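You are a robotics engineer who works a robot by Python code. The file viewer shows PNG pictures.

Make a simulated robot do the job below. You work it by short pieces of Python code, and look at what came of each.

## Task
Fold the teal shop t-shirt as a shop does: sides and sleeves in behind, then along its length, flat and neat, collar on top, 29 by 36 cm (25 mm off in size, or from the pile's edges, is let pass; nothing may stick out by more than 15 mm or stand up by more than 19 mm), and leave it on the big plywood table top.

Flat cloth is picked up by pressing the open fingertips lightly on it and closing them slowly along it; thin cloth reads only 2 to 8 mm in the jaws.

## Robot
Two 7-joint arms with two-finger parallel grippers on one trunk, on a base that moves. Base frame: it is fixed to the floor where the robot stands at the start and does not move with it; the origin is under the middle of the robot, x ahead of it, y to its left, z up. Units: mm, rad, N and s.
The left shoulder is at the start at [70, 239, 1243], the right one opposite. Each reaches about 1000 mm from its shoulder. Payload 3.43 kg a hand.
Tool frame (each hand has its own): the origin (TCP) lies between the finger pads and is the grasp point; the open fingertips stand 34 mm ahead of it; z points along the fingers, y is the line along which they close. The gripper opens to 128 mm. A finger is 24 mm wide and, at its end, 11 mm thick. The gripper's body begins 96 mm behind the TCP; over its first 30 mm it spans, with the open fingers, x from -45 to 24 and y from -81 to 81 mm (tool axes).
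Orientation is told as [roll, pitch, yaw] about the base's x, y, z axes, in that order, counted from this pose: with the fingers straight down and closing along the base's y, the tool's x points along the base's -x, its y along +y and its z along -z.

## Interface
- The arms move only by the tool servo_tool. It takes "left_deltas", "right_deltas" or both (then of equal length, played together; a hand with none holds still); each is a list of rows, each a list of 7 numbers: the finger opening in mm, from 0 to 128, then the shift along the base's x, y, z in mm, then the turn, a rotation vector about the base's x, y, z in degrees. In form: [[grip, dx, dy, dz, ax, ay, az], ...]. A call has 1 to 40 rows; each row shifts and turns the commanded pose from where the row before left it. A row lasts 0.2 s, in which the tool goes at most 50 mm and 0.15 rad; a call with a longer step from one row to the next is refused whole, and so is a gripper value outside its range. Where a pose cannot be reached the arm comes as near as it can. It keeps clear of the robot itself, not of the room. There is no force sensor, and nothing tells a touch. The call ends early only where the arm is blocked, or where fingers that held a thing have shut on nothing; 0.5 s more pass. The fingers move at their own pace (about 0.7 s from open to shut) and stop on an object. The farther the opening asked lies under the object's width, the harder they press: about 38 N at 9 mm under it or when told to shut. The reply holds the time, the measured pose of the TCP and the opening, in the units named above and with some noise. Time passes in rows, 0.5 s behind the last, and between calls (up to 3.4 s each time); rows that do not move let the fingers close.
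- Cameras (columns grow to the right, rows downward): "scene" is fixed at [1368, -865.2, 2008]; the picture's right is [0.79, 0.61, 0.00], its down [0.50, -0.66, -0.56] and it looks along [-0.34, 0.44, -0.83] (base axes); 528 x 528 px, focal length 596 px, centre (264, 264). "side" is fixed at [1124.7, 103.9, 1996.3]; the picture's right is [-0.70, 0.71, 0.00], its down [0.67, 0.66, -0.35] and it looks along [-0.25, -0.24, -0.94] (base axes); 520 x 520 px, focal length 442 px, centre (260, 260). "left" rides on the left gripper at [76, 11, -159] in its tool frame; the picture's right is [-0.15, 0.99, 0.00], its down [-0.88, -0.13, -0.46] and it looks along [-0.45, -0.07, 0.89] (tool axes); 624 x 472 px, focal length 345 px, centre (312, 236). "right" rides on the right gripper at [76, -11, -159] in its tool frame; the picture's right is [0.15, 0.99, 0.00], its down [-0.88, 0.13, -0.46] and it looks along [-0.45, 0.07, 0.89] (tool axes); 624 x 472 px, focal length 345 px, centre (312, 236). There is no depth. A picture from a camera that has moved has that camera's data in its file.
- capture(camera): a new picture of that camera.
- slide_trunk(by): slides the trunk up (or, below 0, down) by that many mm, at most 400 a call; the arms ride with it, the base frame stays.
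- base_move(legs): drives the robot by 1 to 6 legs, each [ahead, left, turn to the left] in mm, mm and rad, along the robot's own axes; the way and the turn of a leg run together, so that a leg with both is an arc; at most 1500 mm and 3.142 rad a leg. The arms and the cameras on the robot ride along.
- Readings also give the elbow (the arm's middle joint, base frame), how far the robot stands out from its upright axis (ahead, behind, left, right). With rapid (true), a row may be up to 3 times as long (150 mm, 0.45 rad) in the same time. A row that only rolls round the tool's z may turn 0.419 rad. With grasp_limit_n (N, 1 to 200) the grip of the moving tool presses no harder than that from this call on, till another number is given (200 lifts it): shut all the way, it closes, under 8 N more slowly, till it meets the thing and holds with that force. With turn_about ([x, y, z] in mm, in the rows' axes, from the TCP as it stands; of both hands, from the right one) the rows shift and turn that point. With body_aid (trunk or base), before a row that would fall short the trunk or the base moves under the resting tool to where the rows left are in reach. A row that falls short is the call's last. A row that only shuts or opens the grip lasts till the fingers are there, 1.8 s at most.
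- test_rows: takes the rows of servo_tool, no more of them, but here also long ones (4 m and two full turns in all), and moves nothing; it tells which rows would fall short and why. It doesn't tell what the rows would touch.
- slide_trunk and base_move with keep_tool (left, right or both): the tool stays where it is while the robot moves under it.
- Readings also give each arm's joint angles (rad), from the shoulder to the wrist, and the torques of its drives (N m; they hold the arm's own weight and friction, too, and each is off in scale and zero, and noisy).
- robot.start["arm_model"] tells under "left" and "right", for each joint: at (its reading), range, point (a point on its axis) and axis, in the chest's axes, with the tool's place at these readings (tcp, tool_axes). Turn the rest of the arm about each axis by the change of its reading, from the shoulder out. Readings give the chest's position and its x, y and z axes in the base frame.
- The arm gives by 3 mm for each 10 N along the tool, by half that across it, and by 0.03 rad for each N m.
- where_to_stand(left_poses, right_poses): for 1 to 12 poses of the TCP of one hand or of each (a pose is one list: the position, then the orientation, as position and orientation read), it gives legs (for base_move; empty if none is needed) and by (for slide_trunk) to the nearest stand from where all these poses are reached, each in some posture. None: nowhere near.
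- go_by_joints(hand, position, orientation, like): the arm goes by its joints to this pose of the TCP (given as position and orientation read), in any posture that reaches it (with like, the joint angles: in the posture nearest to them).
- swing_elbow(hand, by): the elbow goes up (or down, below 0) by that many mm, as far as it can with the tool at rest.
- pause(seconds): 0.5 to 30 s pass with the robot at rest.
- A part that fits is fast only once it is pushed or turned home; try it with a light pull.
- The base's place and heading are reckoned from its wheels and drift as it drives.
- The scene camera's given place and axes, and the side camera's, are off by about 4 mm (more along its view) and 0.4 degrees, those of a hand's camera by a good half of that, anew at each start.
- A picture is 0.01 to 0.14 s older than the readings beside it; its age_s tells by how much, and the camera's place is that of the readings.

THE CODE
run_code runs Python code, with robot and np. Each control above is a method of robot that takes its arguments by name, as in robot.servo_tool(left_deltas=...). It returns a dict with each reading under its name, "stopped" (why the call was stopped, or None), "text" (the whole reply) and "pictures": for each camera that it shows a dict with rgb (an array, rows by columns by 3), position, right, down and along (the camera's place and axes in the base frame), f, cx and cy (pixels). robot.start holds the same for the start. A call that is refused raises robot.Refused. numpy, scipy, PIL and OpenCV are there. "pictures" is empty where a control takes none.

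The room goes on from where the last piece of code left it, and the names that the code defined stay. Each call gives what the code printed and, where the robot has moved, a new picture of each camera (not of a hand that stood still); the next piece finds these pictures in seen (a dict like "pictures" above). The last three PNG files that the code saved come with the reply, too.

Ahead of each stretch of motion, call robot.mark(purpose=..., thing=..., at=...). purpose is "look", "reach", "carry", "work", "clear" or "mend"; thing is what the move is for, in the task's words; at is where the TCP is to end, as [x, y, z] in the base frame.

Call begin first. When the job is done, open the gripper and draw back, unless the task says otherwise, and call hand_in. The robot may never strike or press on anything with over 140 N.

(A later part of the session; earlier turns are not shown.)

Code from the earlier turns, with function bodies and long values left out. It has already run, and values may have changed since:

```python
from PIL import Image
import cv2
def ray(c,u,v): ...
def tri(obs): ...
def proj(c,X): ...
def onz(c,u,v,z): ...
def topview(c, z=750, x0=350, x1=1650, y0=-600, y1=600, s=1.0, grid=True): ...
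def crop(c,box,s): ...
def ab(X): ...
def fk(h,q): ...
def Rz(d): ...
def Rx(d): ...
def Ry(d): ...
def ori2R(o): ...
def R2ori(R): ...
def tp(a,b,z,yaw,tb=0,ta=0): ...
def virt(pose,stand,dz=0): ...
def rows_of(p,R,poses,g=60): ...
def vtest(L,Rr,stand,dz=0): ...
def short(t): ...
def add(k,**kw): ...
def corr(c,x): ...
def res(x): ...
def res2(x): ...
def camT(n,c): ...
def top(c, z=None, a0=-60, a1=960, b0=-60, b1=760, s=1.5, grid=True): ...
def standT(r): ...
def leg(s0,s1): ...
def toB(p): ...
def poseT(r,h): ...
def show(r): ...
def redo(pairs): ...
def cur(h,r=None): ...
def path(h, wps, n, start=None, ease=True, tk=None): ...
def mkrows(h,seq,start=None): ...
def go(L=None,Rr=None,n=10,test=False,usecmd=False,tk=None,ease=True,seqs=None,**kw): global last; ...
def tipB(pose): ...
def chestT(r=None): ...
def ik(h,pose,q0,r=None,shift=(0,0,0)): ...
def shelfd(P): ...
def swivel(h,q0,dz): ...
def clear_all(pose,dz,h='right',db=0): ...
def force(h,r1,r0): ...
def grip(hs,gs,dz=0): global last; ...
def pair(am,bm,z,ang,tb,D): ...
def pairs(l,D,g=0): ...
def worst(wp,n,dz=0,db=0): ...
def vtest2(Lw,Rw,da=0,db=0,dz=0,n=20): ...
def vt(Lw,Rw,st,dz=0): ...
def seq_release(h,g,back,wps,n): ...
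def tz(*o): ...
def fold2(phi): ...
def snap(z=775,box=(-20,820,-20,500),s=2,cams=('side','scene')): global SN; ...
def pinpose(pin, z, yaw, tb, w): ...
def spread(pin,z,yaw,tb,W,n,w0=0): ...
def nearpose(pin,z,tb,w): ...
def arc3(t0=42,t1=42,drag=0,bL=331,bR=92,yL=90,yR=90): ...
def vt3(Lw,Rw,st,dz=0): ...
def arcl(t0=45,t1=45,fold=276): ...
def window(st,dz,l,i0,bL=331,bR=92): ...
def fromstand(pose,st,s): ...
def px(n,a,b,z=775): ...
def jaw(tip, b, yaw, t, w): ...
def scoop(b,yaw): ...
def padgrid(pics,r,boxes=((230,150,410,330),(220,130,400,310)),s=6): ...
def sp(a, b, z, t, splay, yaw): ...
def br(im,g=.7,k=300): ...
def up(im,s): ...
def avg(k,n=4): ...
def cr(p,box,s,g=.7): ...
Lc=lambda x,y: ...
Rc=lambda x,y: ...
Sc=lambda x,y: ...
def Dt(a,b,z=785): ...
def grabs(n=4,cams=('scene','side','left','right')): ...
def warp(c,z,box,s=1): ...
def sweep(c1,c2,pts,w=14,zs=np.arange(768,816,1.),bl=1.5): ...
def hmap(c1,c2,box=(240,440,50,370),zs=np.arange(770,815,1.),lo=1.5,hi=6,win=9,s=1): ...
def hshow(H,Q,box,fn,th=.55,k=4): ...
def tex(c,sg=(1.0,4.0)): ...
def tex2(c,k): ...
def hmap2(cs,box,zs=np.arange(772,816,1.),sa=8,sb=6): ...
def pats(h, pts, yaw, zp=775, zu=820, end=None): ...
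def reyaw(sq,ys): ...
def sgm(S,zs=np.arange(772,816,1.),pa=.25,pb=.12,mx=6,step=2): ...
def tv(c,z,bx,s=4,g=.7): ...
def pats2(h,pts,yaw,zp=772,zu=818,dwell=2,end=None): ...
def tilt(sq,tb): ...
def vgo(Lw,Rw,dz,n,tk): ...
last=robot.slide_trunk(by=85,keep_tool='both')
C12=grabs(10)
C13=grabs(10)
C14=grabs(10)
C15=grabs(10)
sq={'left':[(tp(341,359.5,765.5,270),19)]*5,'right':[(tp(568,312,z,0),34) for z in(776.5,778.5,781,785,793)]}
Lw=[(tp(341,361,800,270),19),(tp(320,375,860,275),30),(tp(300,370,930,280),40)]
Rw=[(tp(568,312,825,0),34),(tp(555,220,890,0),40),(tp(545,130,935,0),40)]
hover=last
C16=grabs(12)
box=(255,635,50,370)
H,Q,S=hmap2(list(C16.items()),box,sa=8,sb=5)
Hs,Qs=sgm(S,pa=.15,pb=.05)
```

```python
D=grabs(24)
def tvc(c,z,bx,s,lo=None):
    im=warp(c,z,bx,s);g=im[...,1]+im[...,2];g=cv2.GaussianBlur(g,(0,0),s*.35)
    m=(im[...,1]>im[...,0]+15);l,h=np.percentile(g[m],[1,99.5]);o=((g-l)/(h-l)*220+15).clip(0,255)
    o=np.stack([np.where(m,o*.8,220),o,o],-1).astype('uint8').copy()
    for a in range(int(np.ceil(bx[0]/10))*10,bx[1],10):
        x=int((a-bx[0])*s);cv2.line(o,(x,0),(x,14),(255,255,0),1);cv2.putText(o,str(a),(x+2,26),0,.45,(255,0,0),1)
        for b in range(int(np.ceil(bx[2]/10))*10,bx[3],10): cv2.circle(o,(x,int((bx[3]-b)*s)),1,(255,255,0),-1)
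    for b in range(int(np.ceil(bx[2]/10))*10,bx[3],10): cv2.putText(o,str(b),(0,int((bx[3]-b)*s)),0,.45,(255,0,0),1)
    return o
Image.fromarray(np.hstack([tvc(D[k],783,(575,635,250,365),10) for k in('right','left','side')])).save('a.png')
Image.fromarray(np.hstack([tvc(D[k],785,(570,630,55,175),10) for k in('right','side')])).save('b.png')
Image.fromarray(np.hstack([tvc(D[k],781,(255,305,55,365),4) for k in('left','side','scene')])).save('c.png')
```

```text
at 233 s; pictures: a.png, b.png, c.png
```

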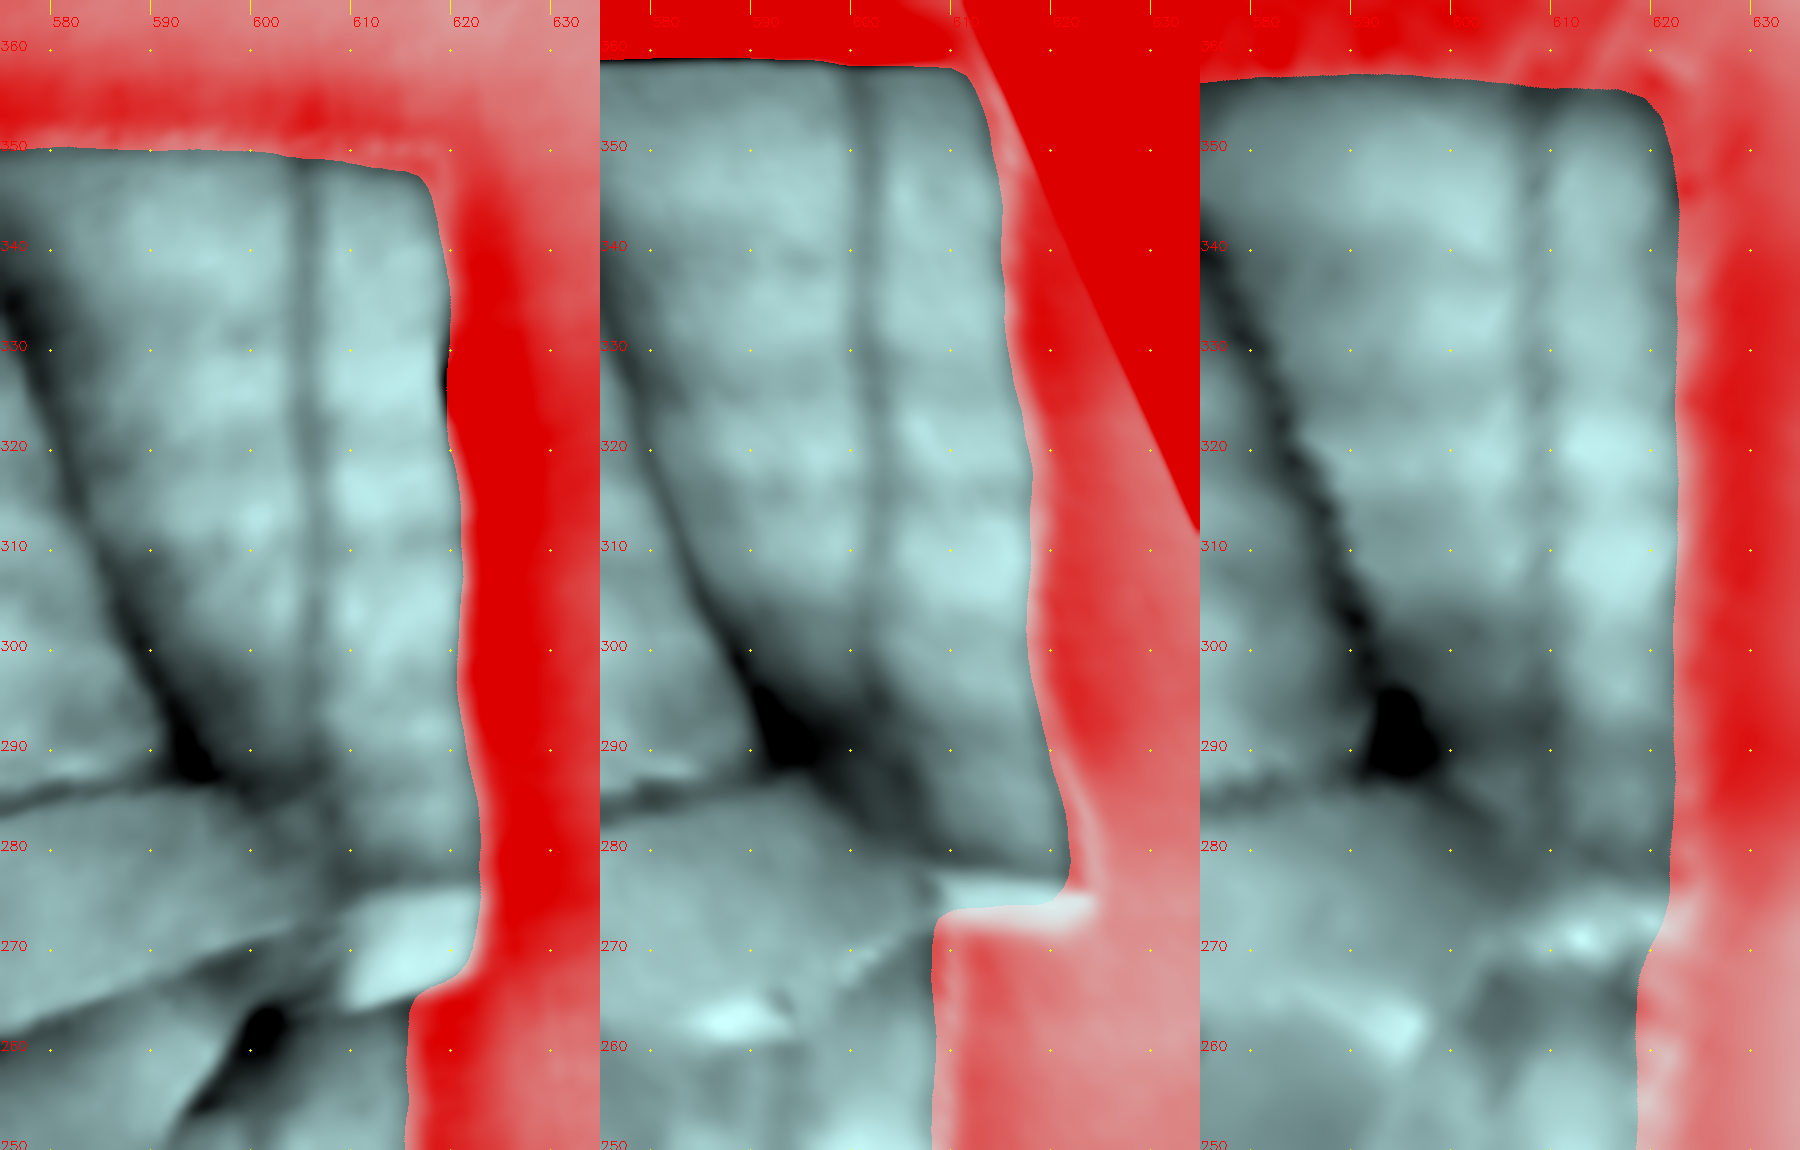

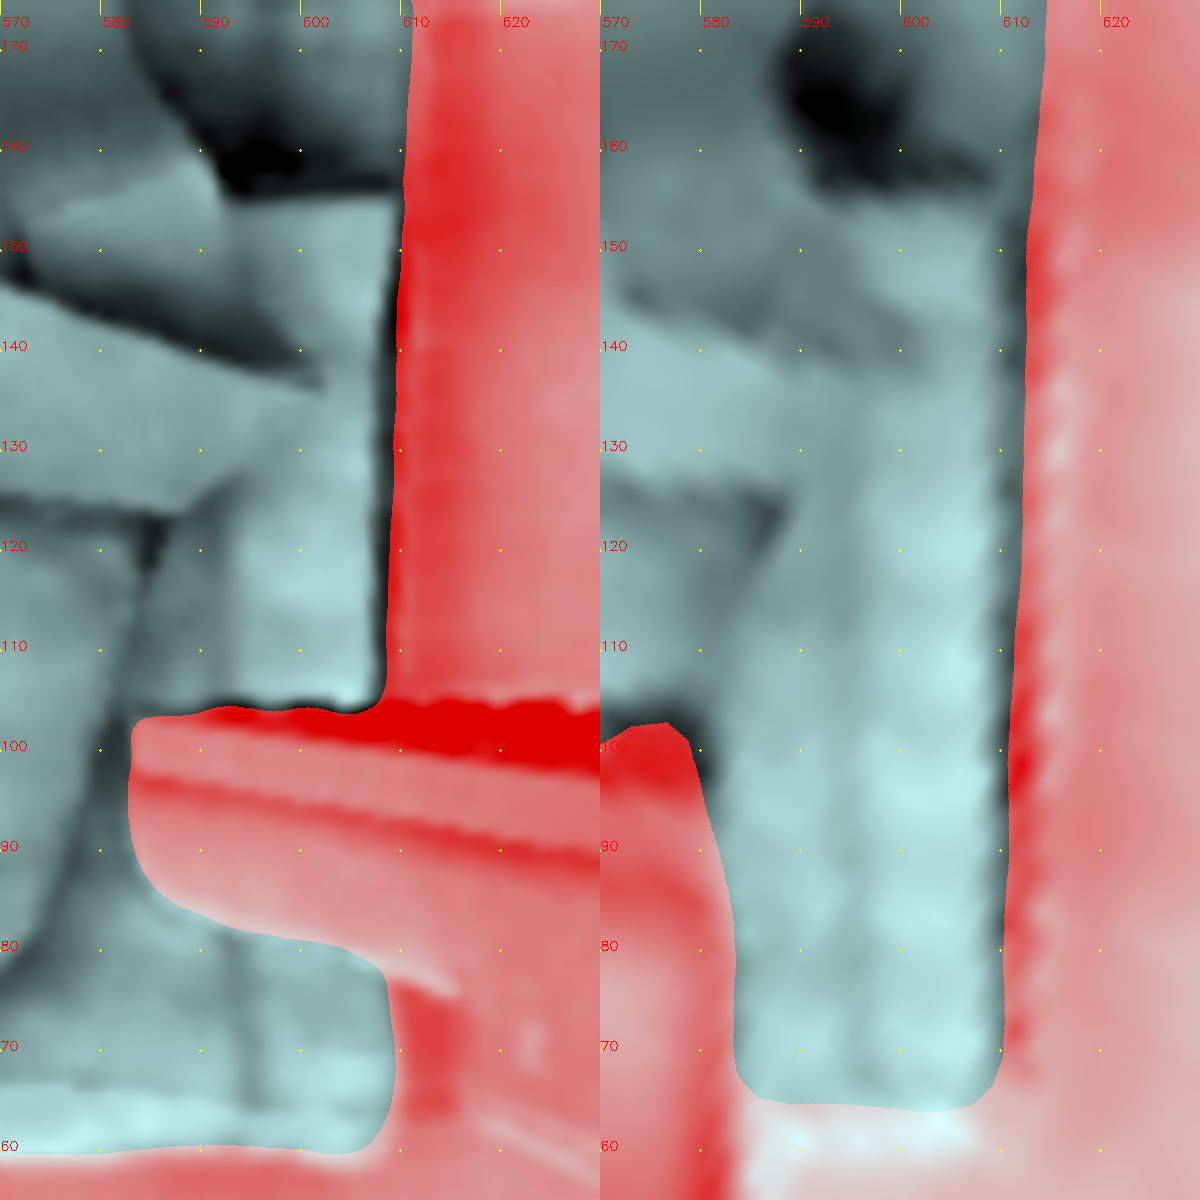

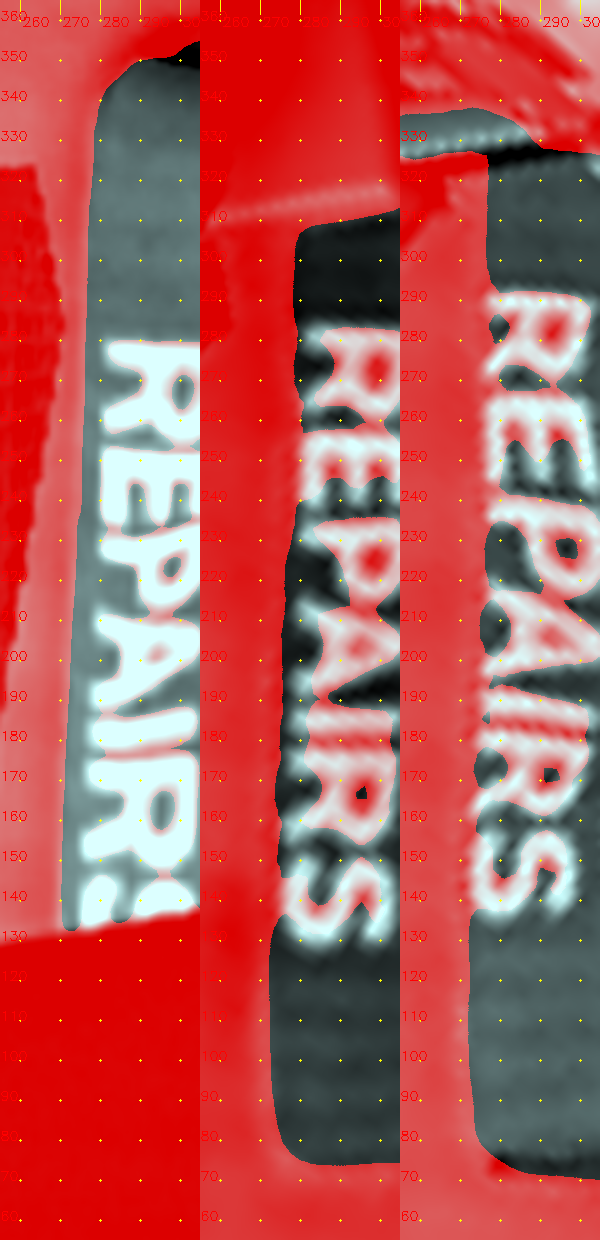

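```python
Lw=[(tp(205,400,985,280),80)];Rw=[(tp(625,15,990,0),80)]
print(clear_all(Rw[0][0],0))
go(Lw,Rw,n=7,usecmd=True,test=True)
robot.mark(purpose='clear',thing='teal t-shirt',at=toB([625,15,1024]))
go(Lw,Rw,n=7,usecmd=True)
E=grabs(16)
Image.fromarray(tv(E['side'],781,(230,660,20,400),3.6)).save('a.png')
H,Q,S=hmap2(list(E.items())+list(D.items()),box,sa=8,sb=5)
Hs,Qs=sgm(S,pa=.15,pb=.05);hshow(Hs,Qs,box,'b.png',th=.1)
Image.fromarray(np.vstack([np.hstack([P['scene']['rgb'][:520].astype('uint8'),P['side']['rgb'].astype('uint8')]) for P in(robot.start['pictures'],E)])).save('c.png')
```

```text
(355, [(339, 935, 1273), (348, 926, 1357), (349, 896, 1435), (349, 847, 1502), (349, 781, 1554)])
test [(np.float64(20.4), np.float64(0.0)), (np.float64(27.0), np.float64(0.0))] every row is in reach
[(np.float64(20.4), np.float64(0.0)), (np.float64(27.0), np.float64(0.0))]
t 235.0 stopped None stand [ 325.2 -272.4   59.5] chest z 1316.9
left tip [205.4 400.4 985.3] z [ 0.004 -0.006 -1.   ] gap 80.1 elbow [-103.  253. 1265.] q [1.215, 1.229, -1.288, 1.941, -1.696, 1.559, 1.4] tau [17.62, 4.36, 8.61, -1.58, -0.13, 0.09, -0.23]
right tip [624.5  15.4 992.2] z [ 0.004  0.002 -1.   ] gap 80.5 elbow [ 933. -109. 1325.] q [1.611, 0.571, -1.806, 2.396, -1.71, 1.403, -0.267] tau [21.67, 1.54, 7.36, 1.53, -0.39, 0.2, 0.01]
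at 235 s; pictures: scene, right, left, side, a.png, b.png, c.png
```

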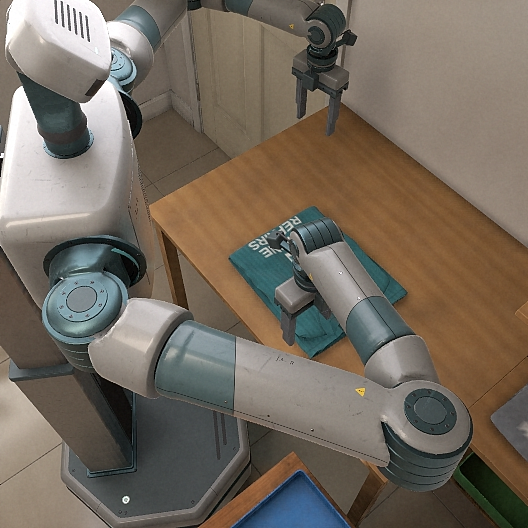

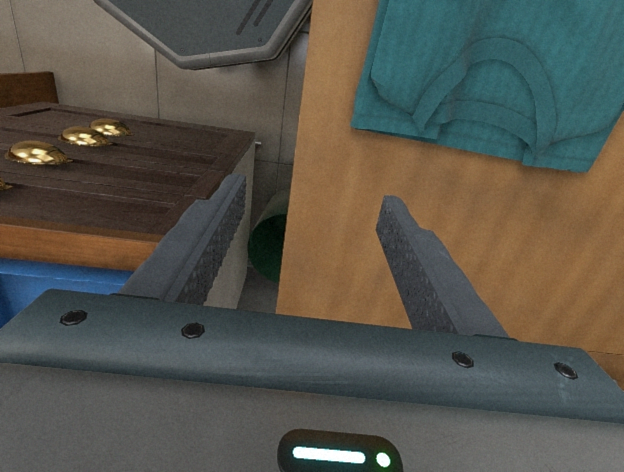

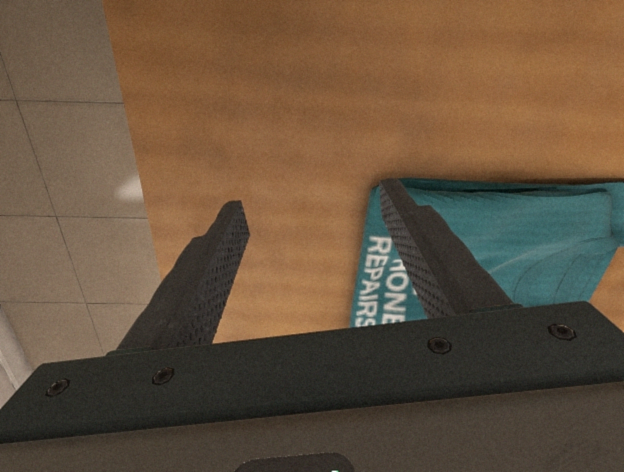

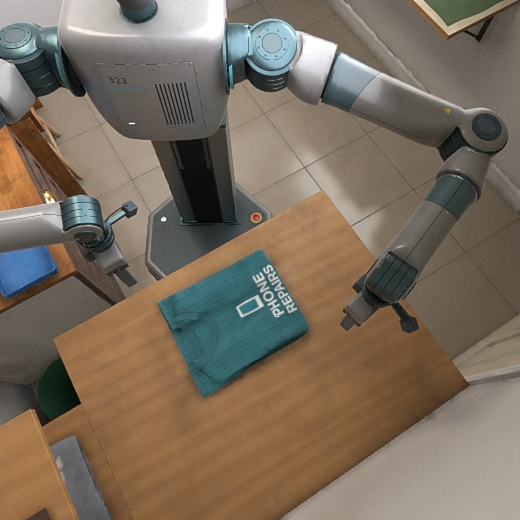

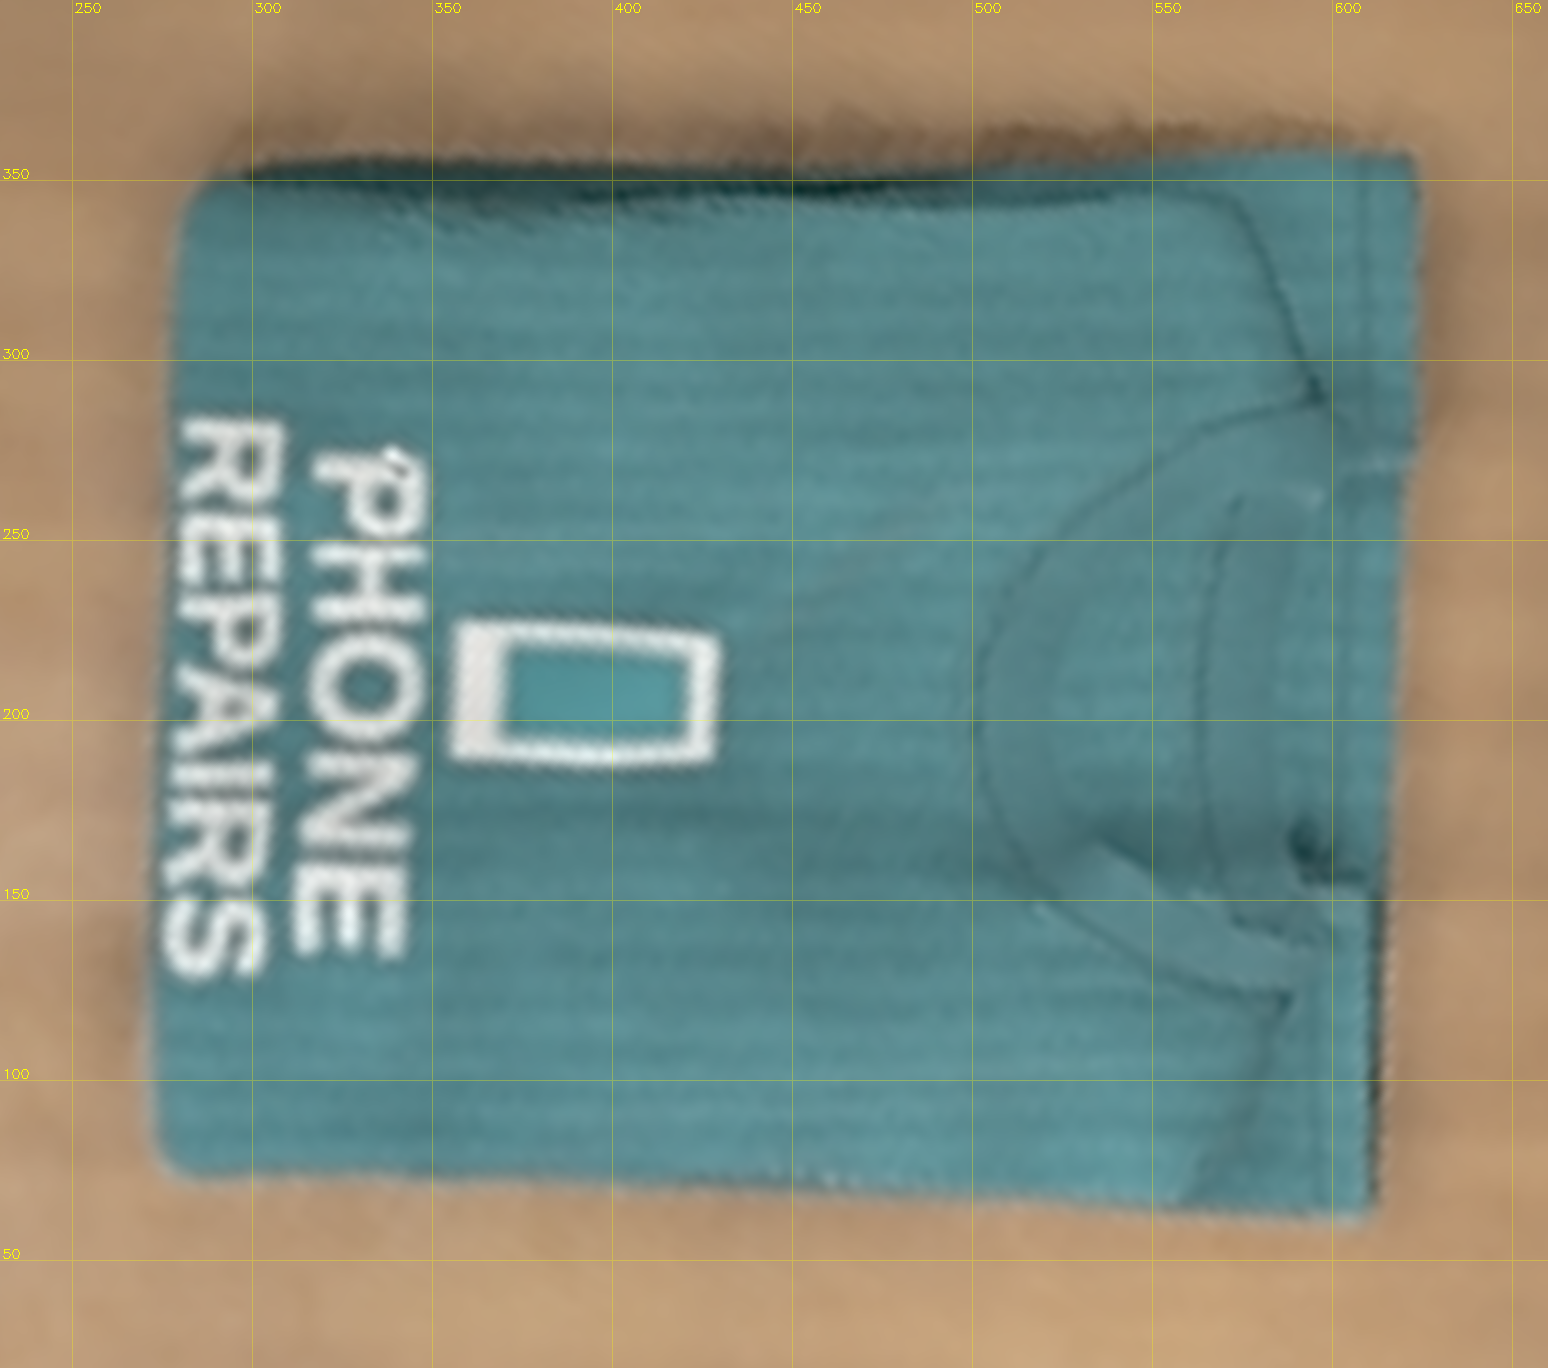

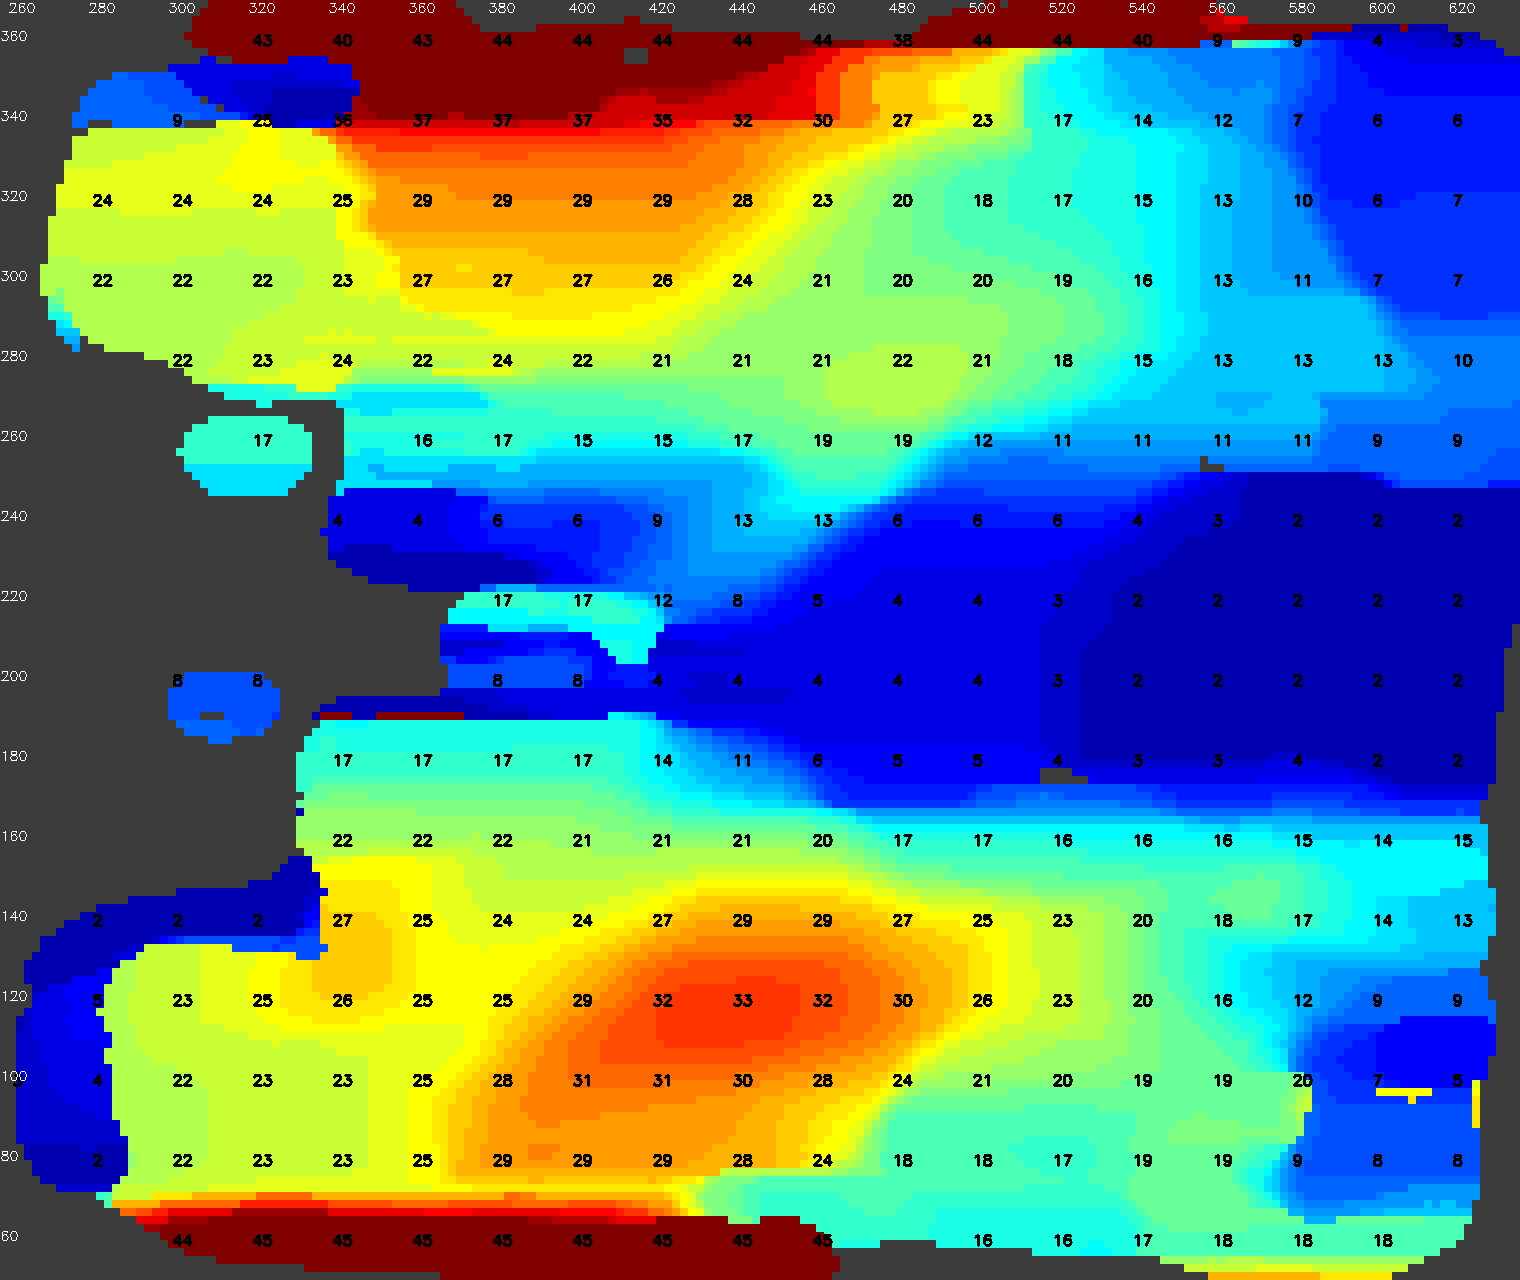

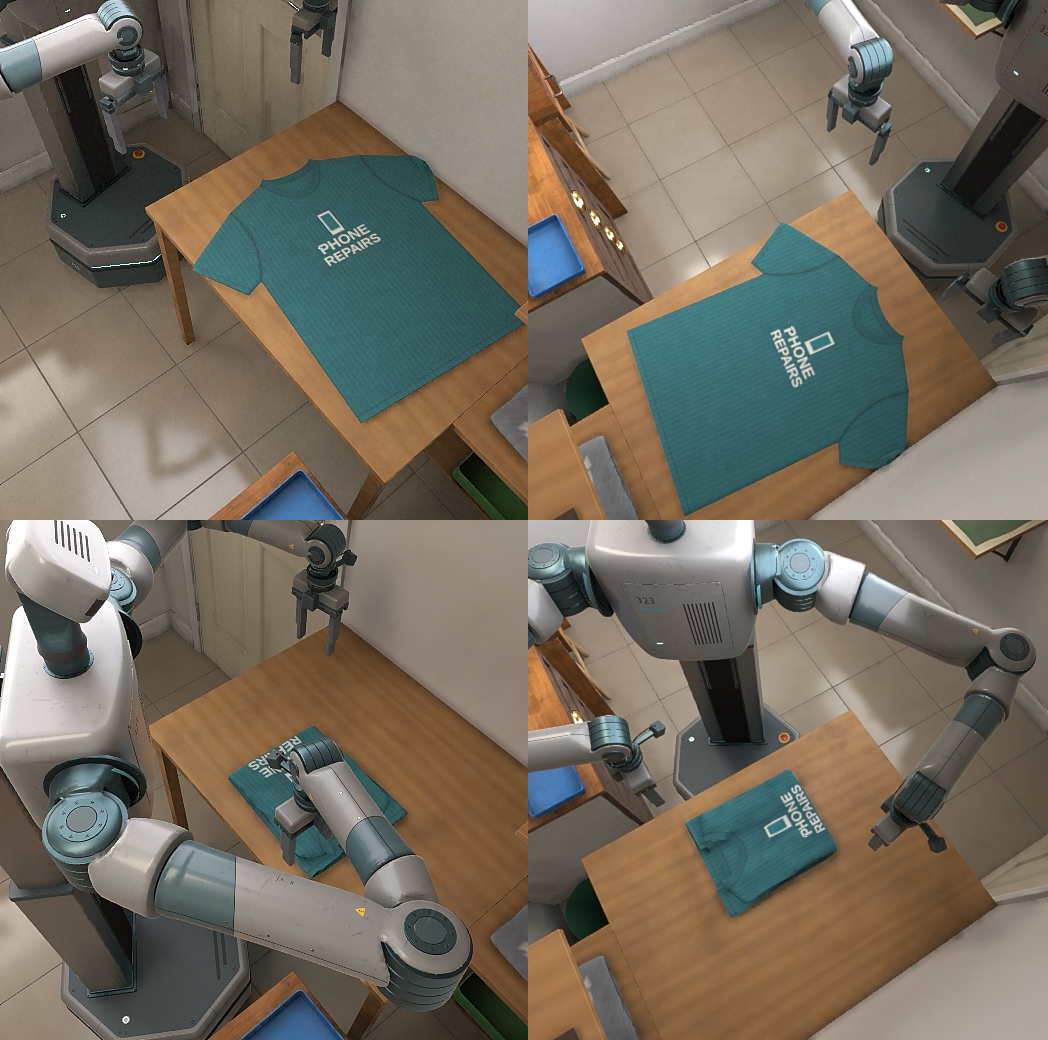

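Request:
hand_in()

```text
Handed in.
```

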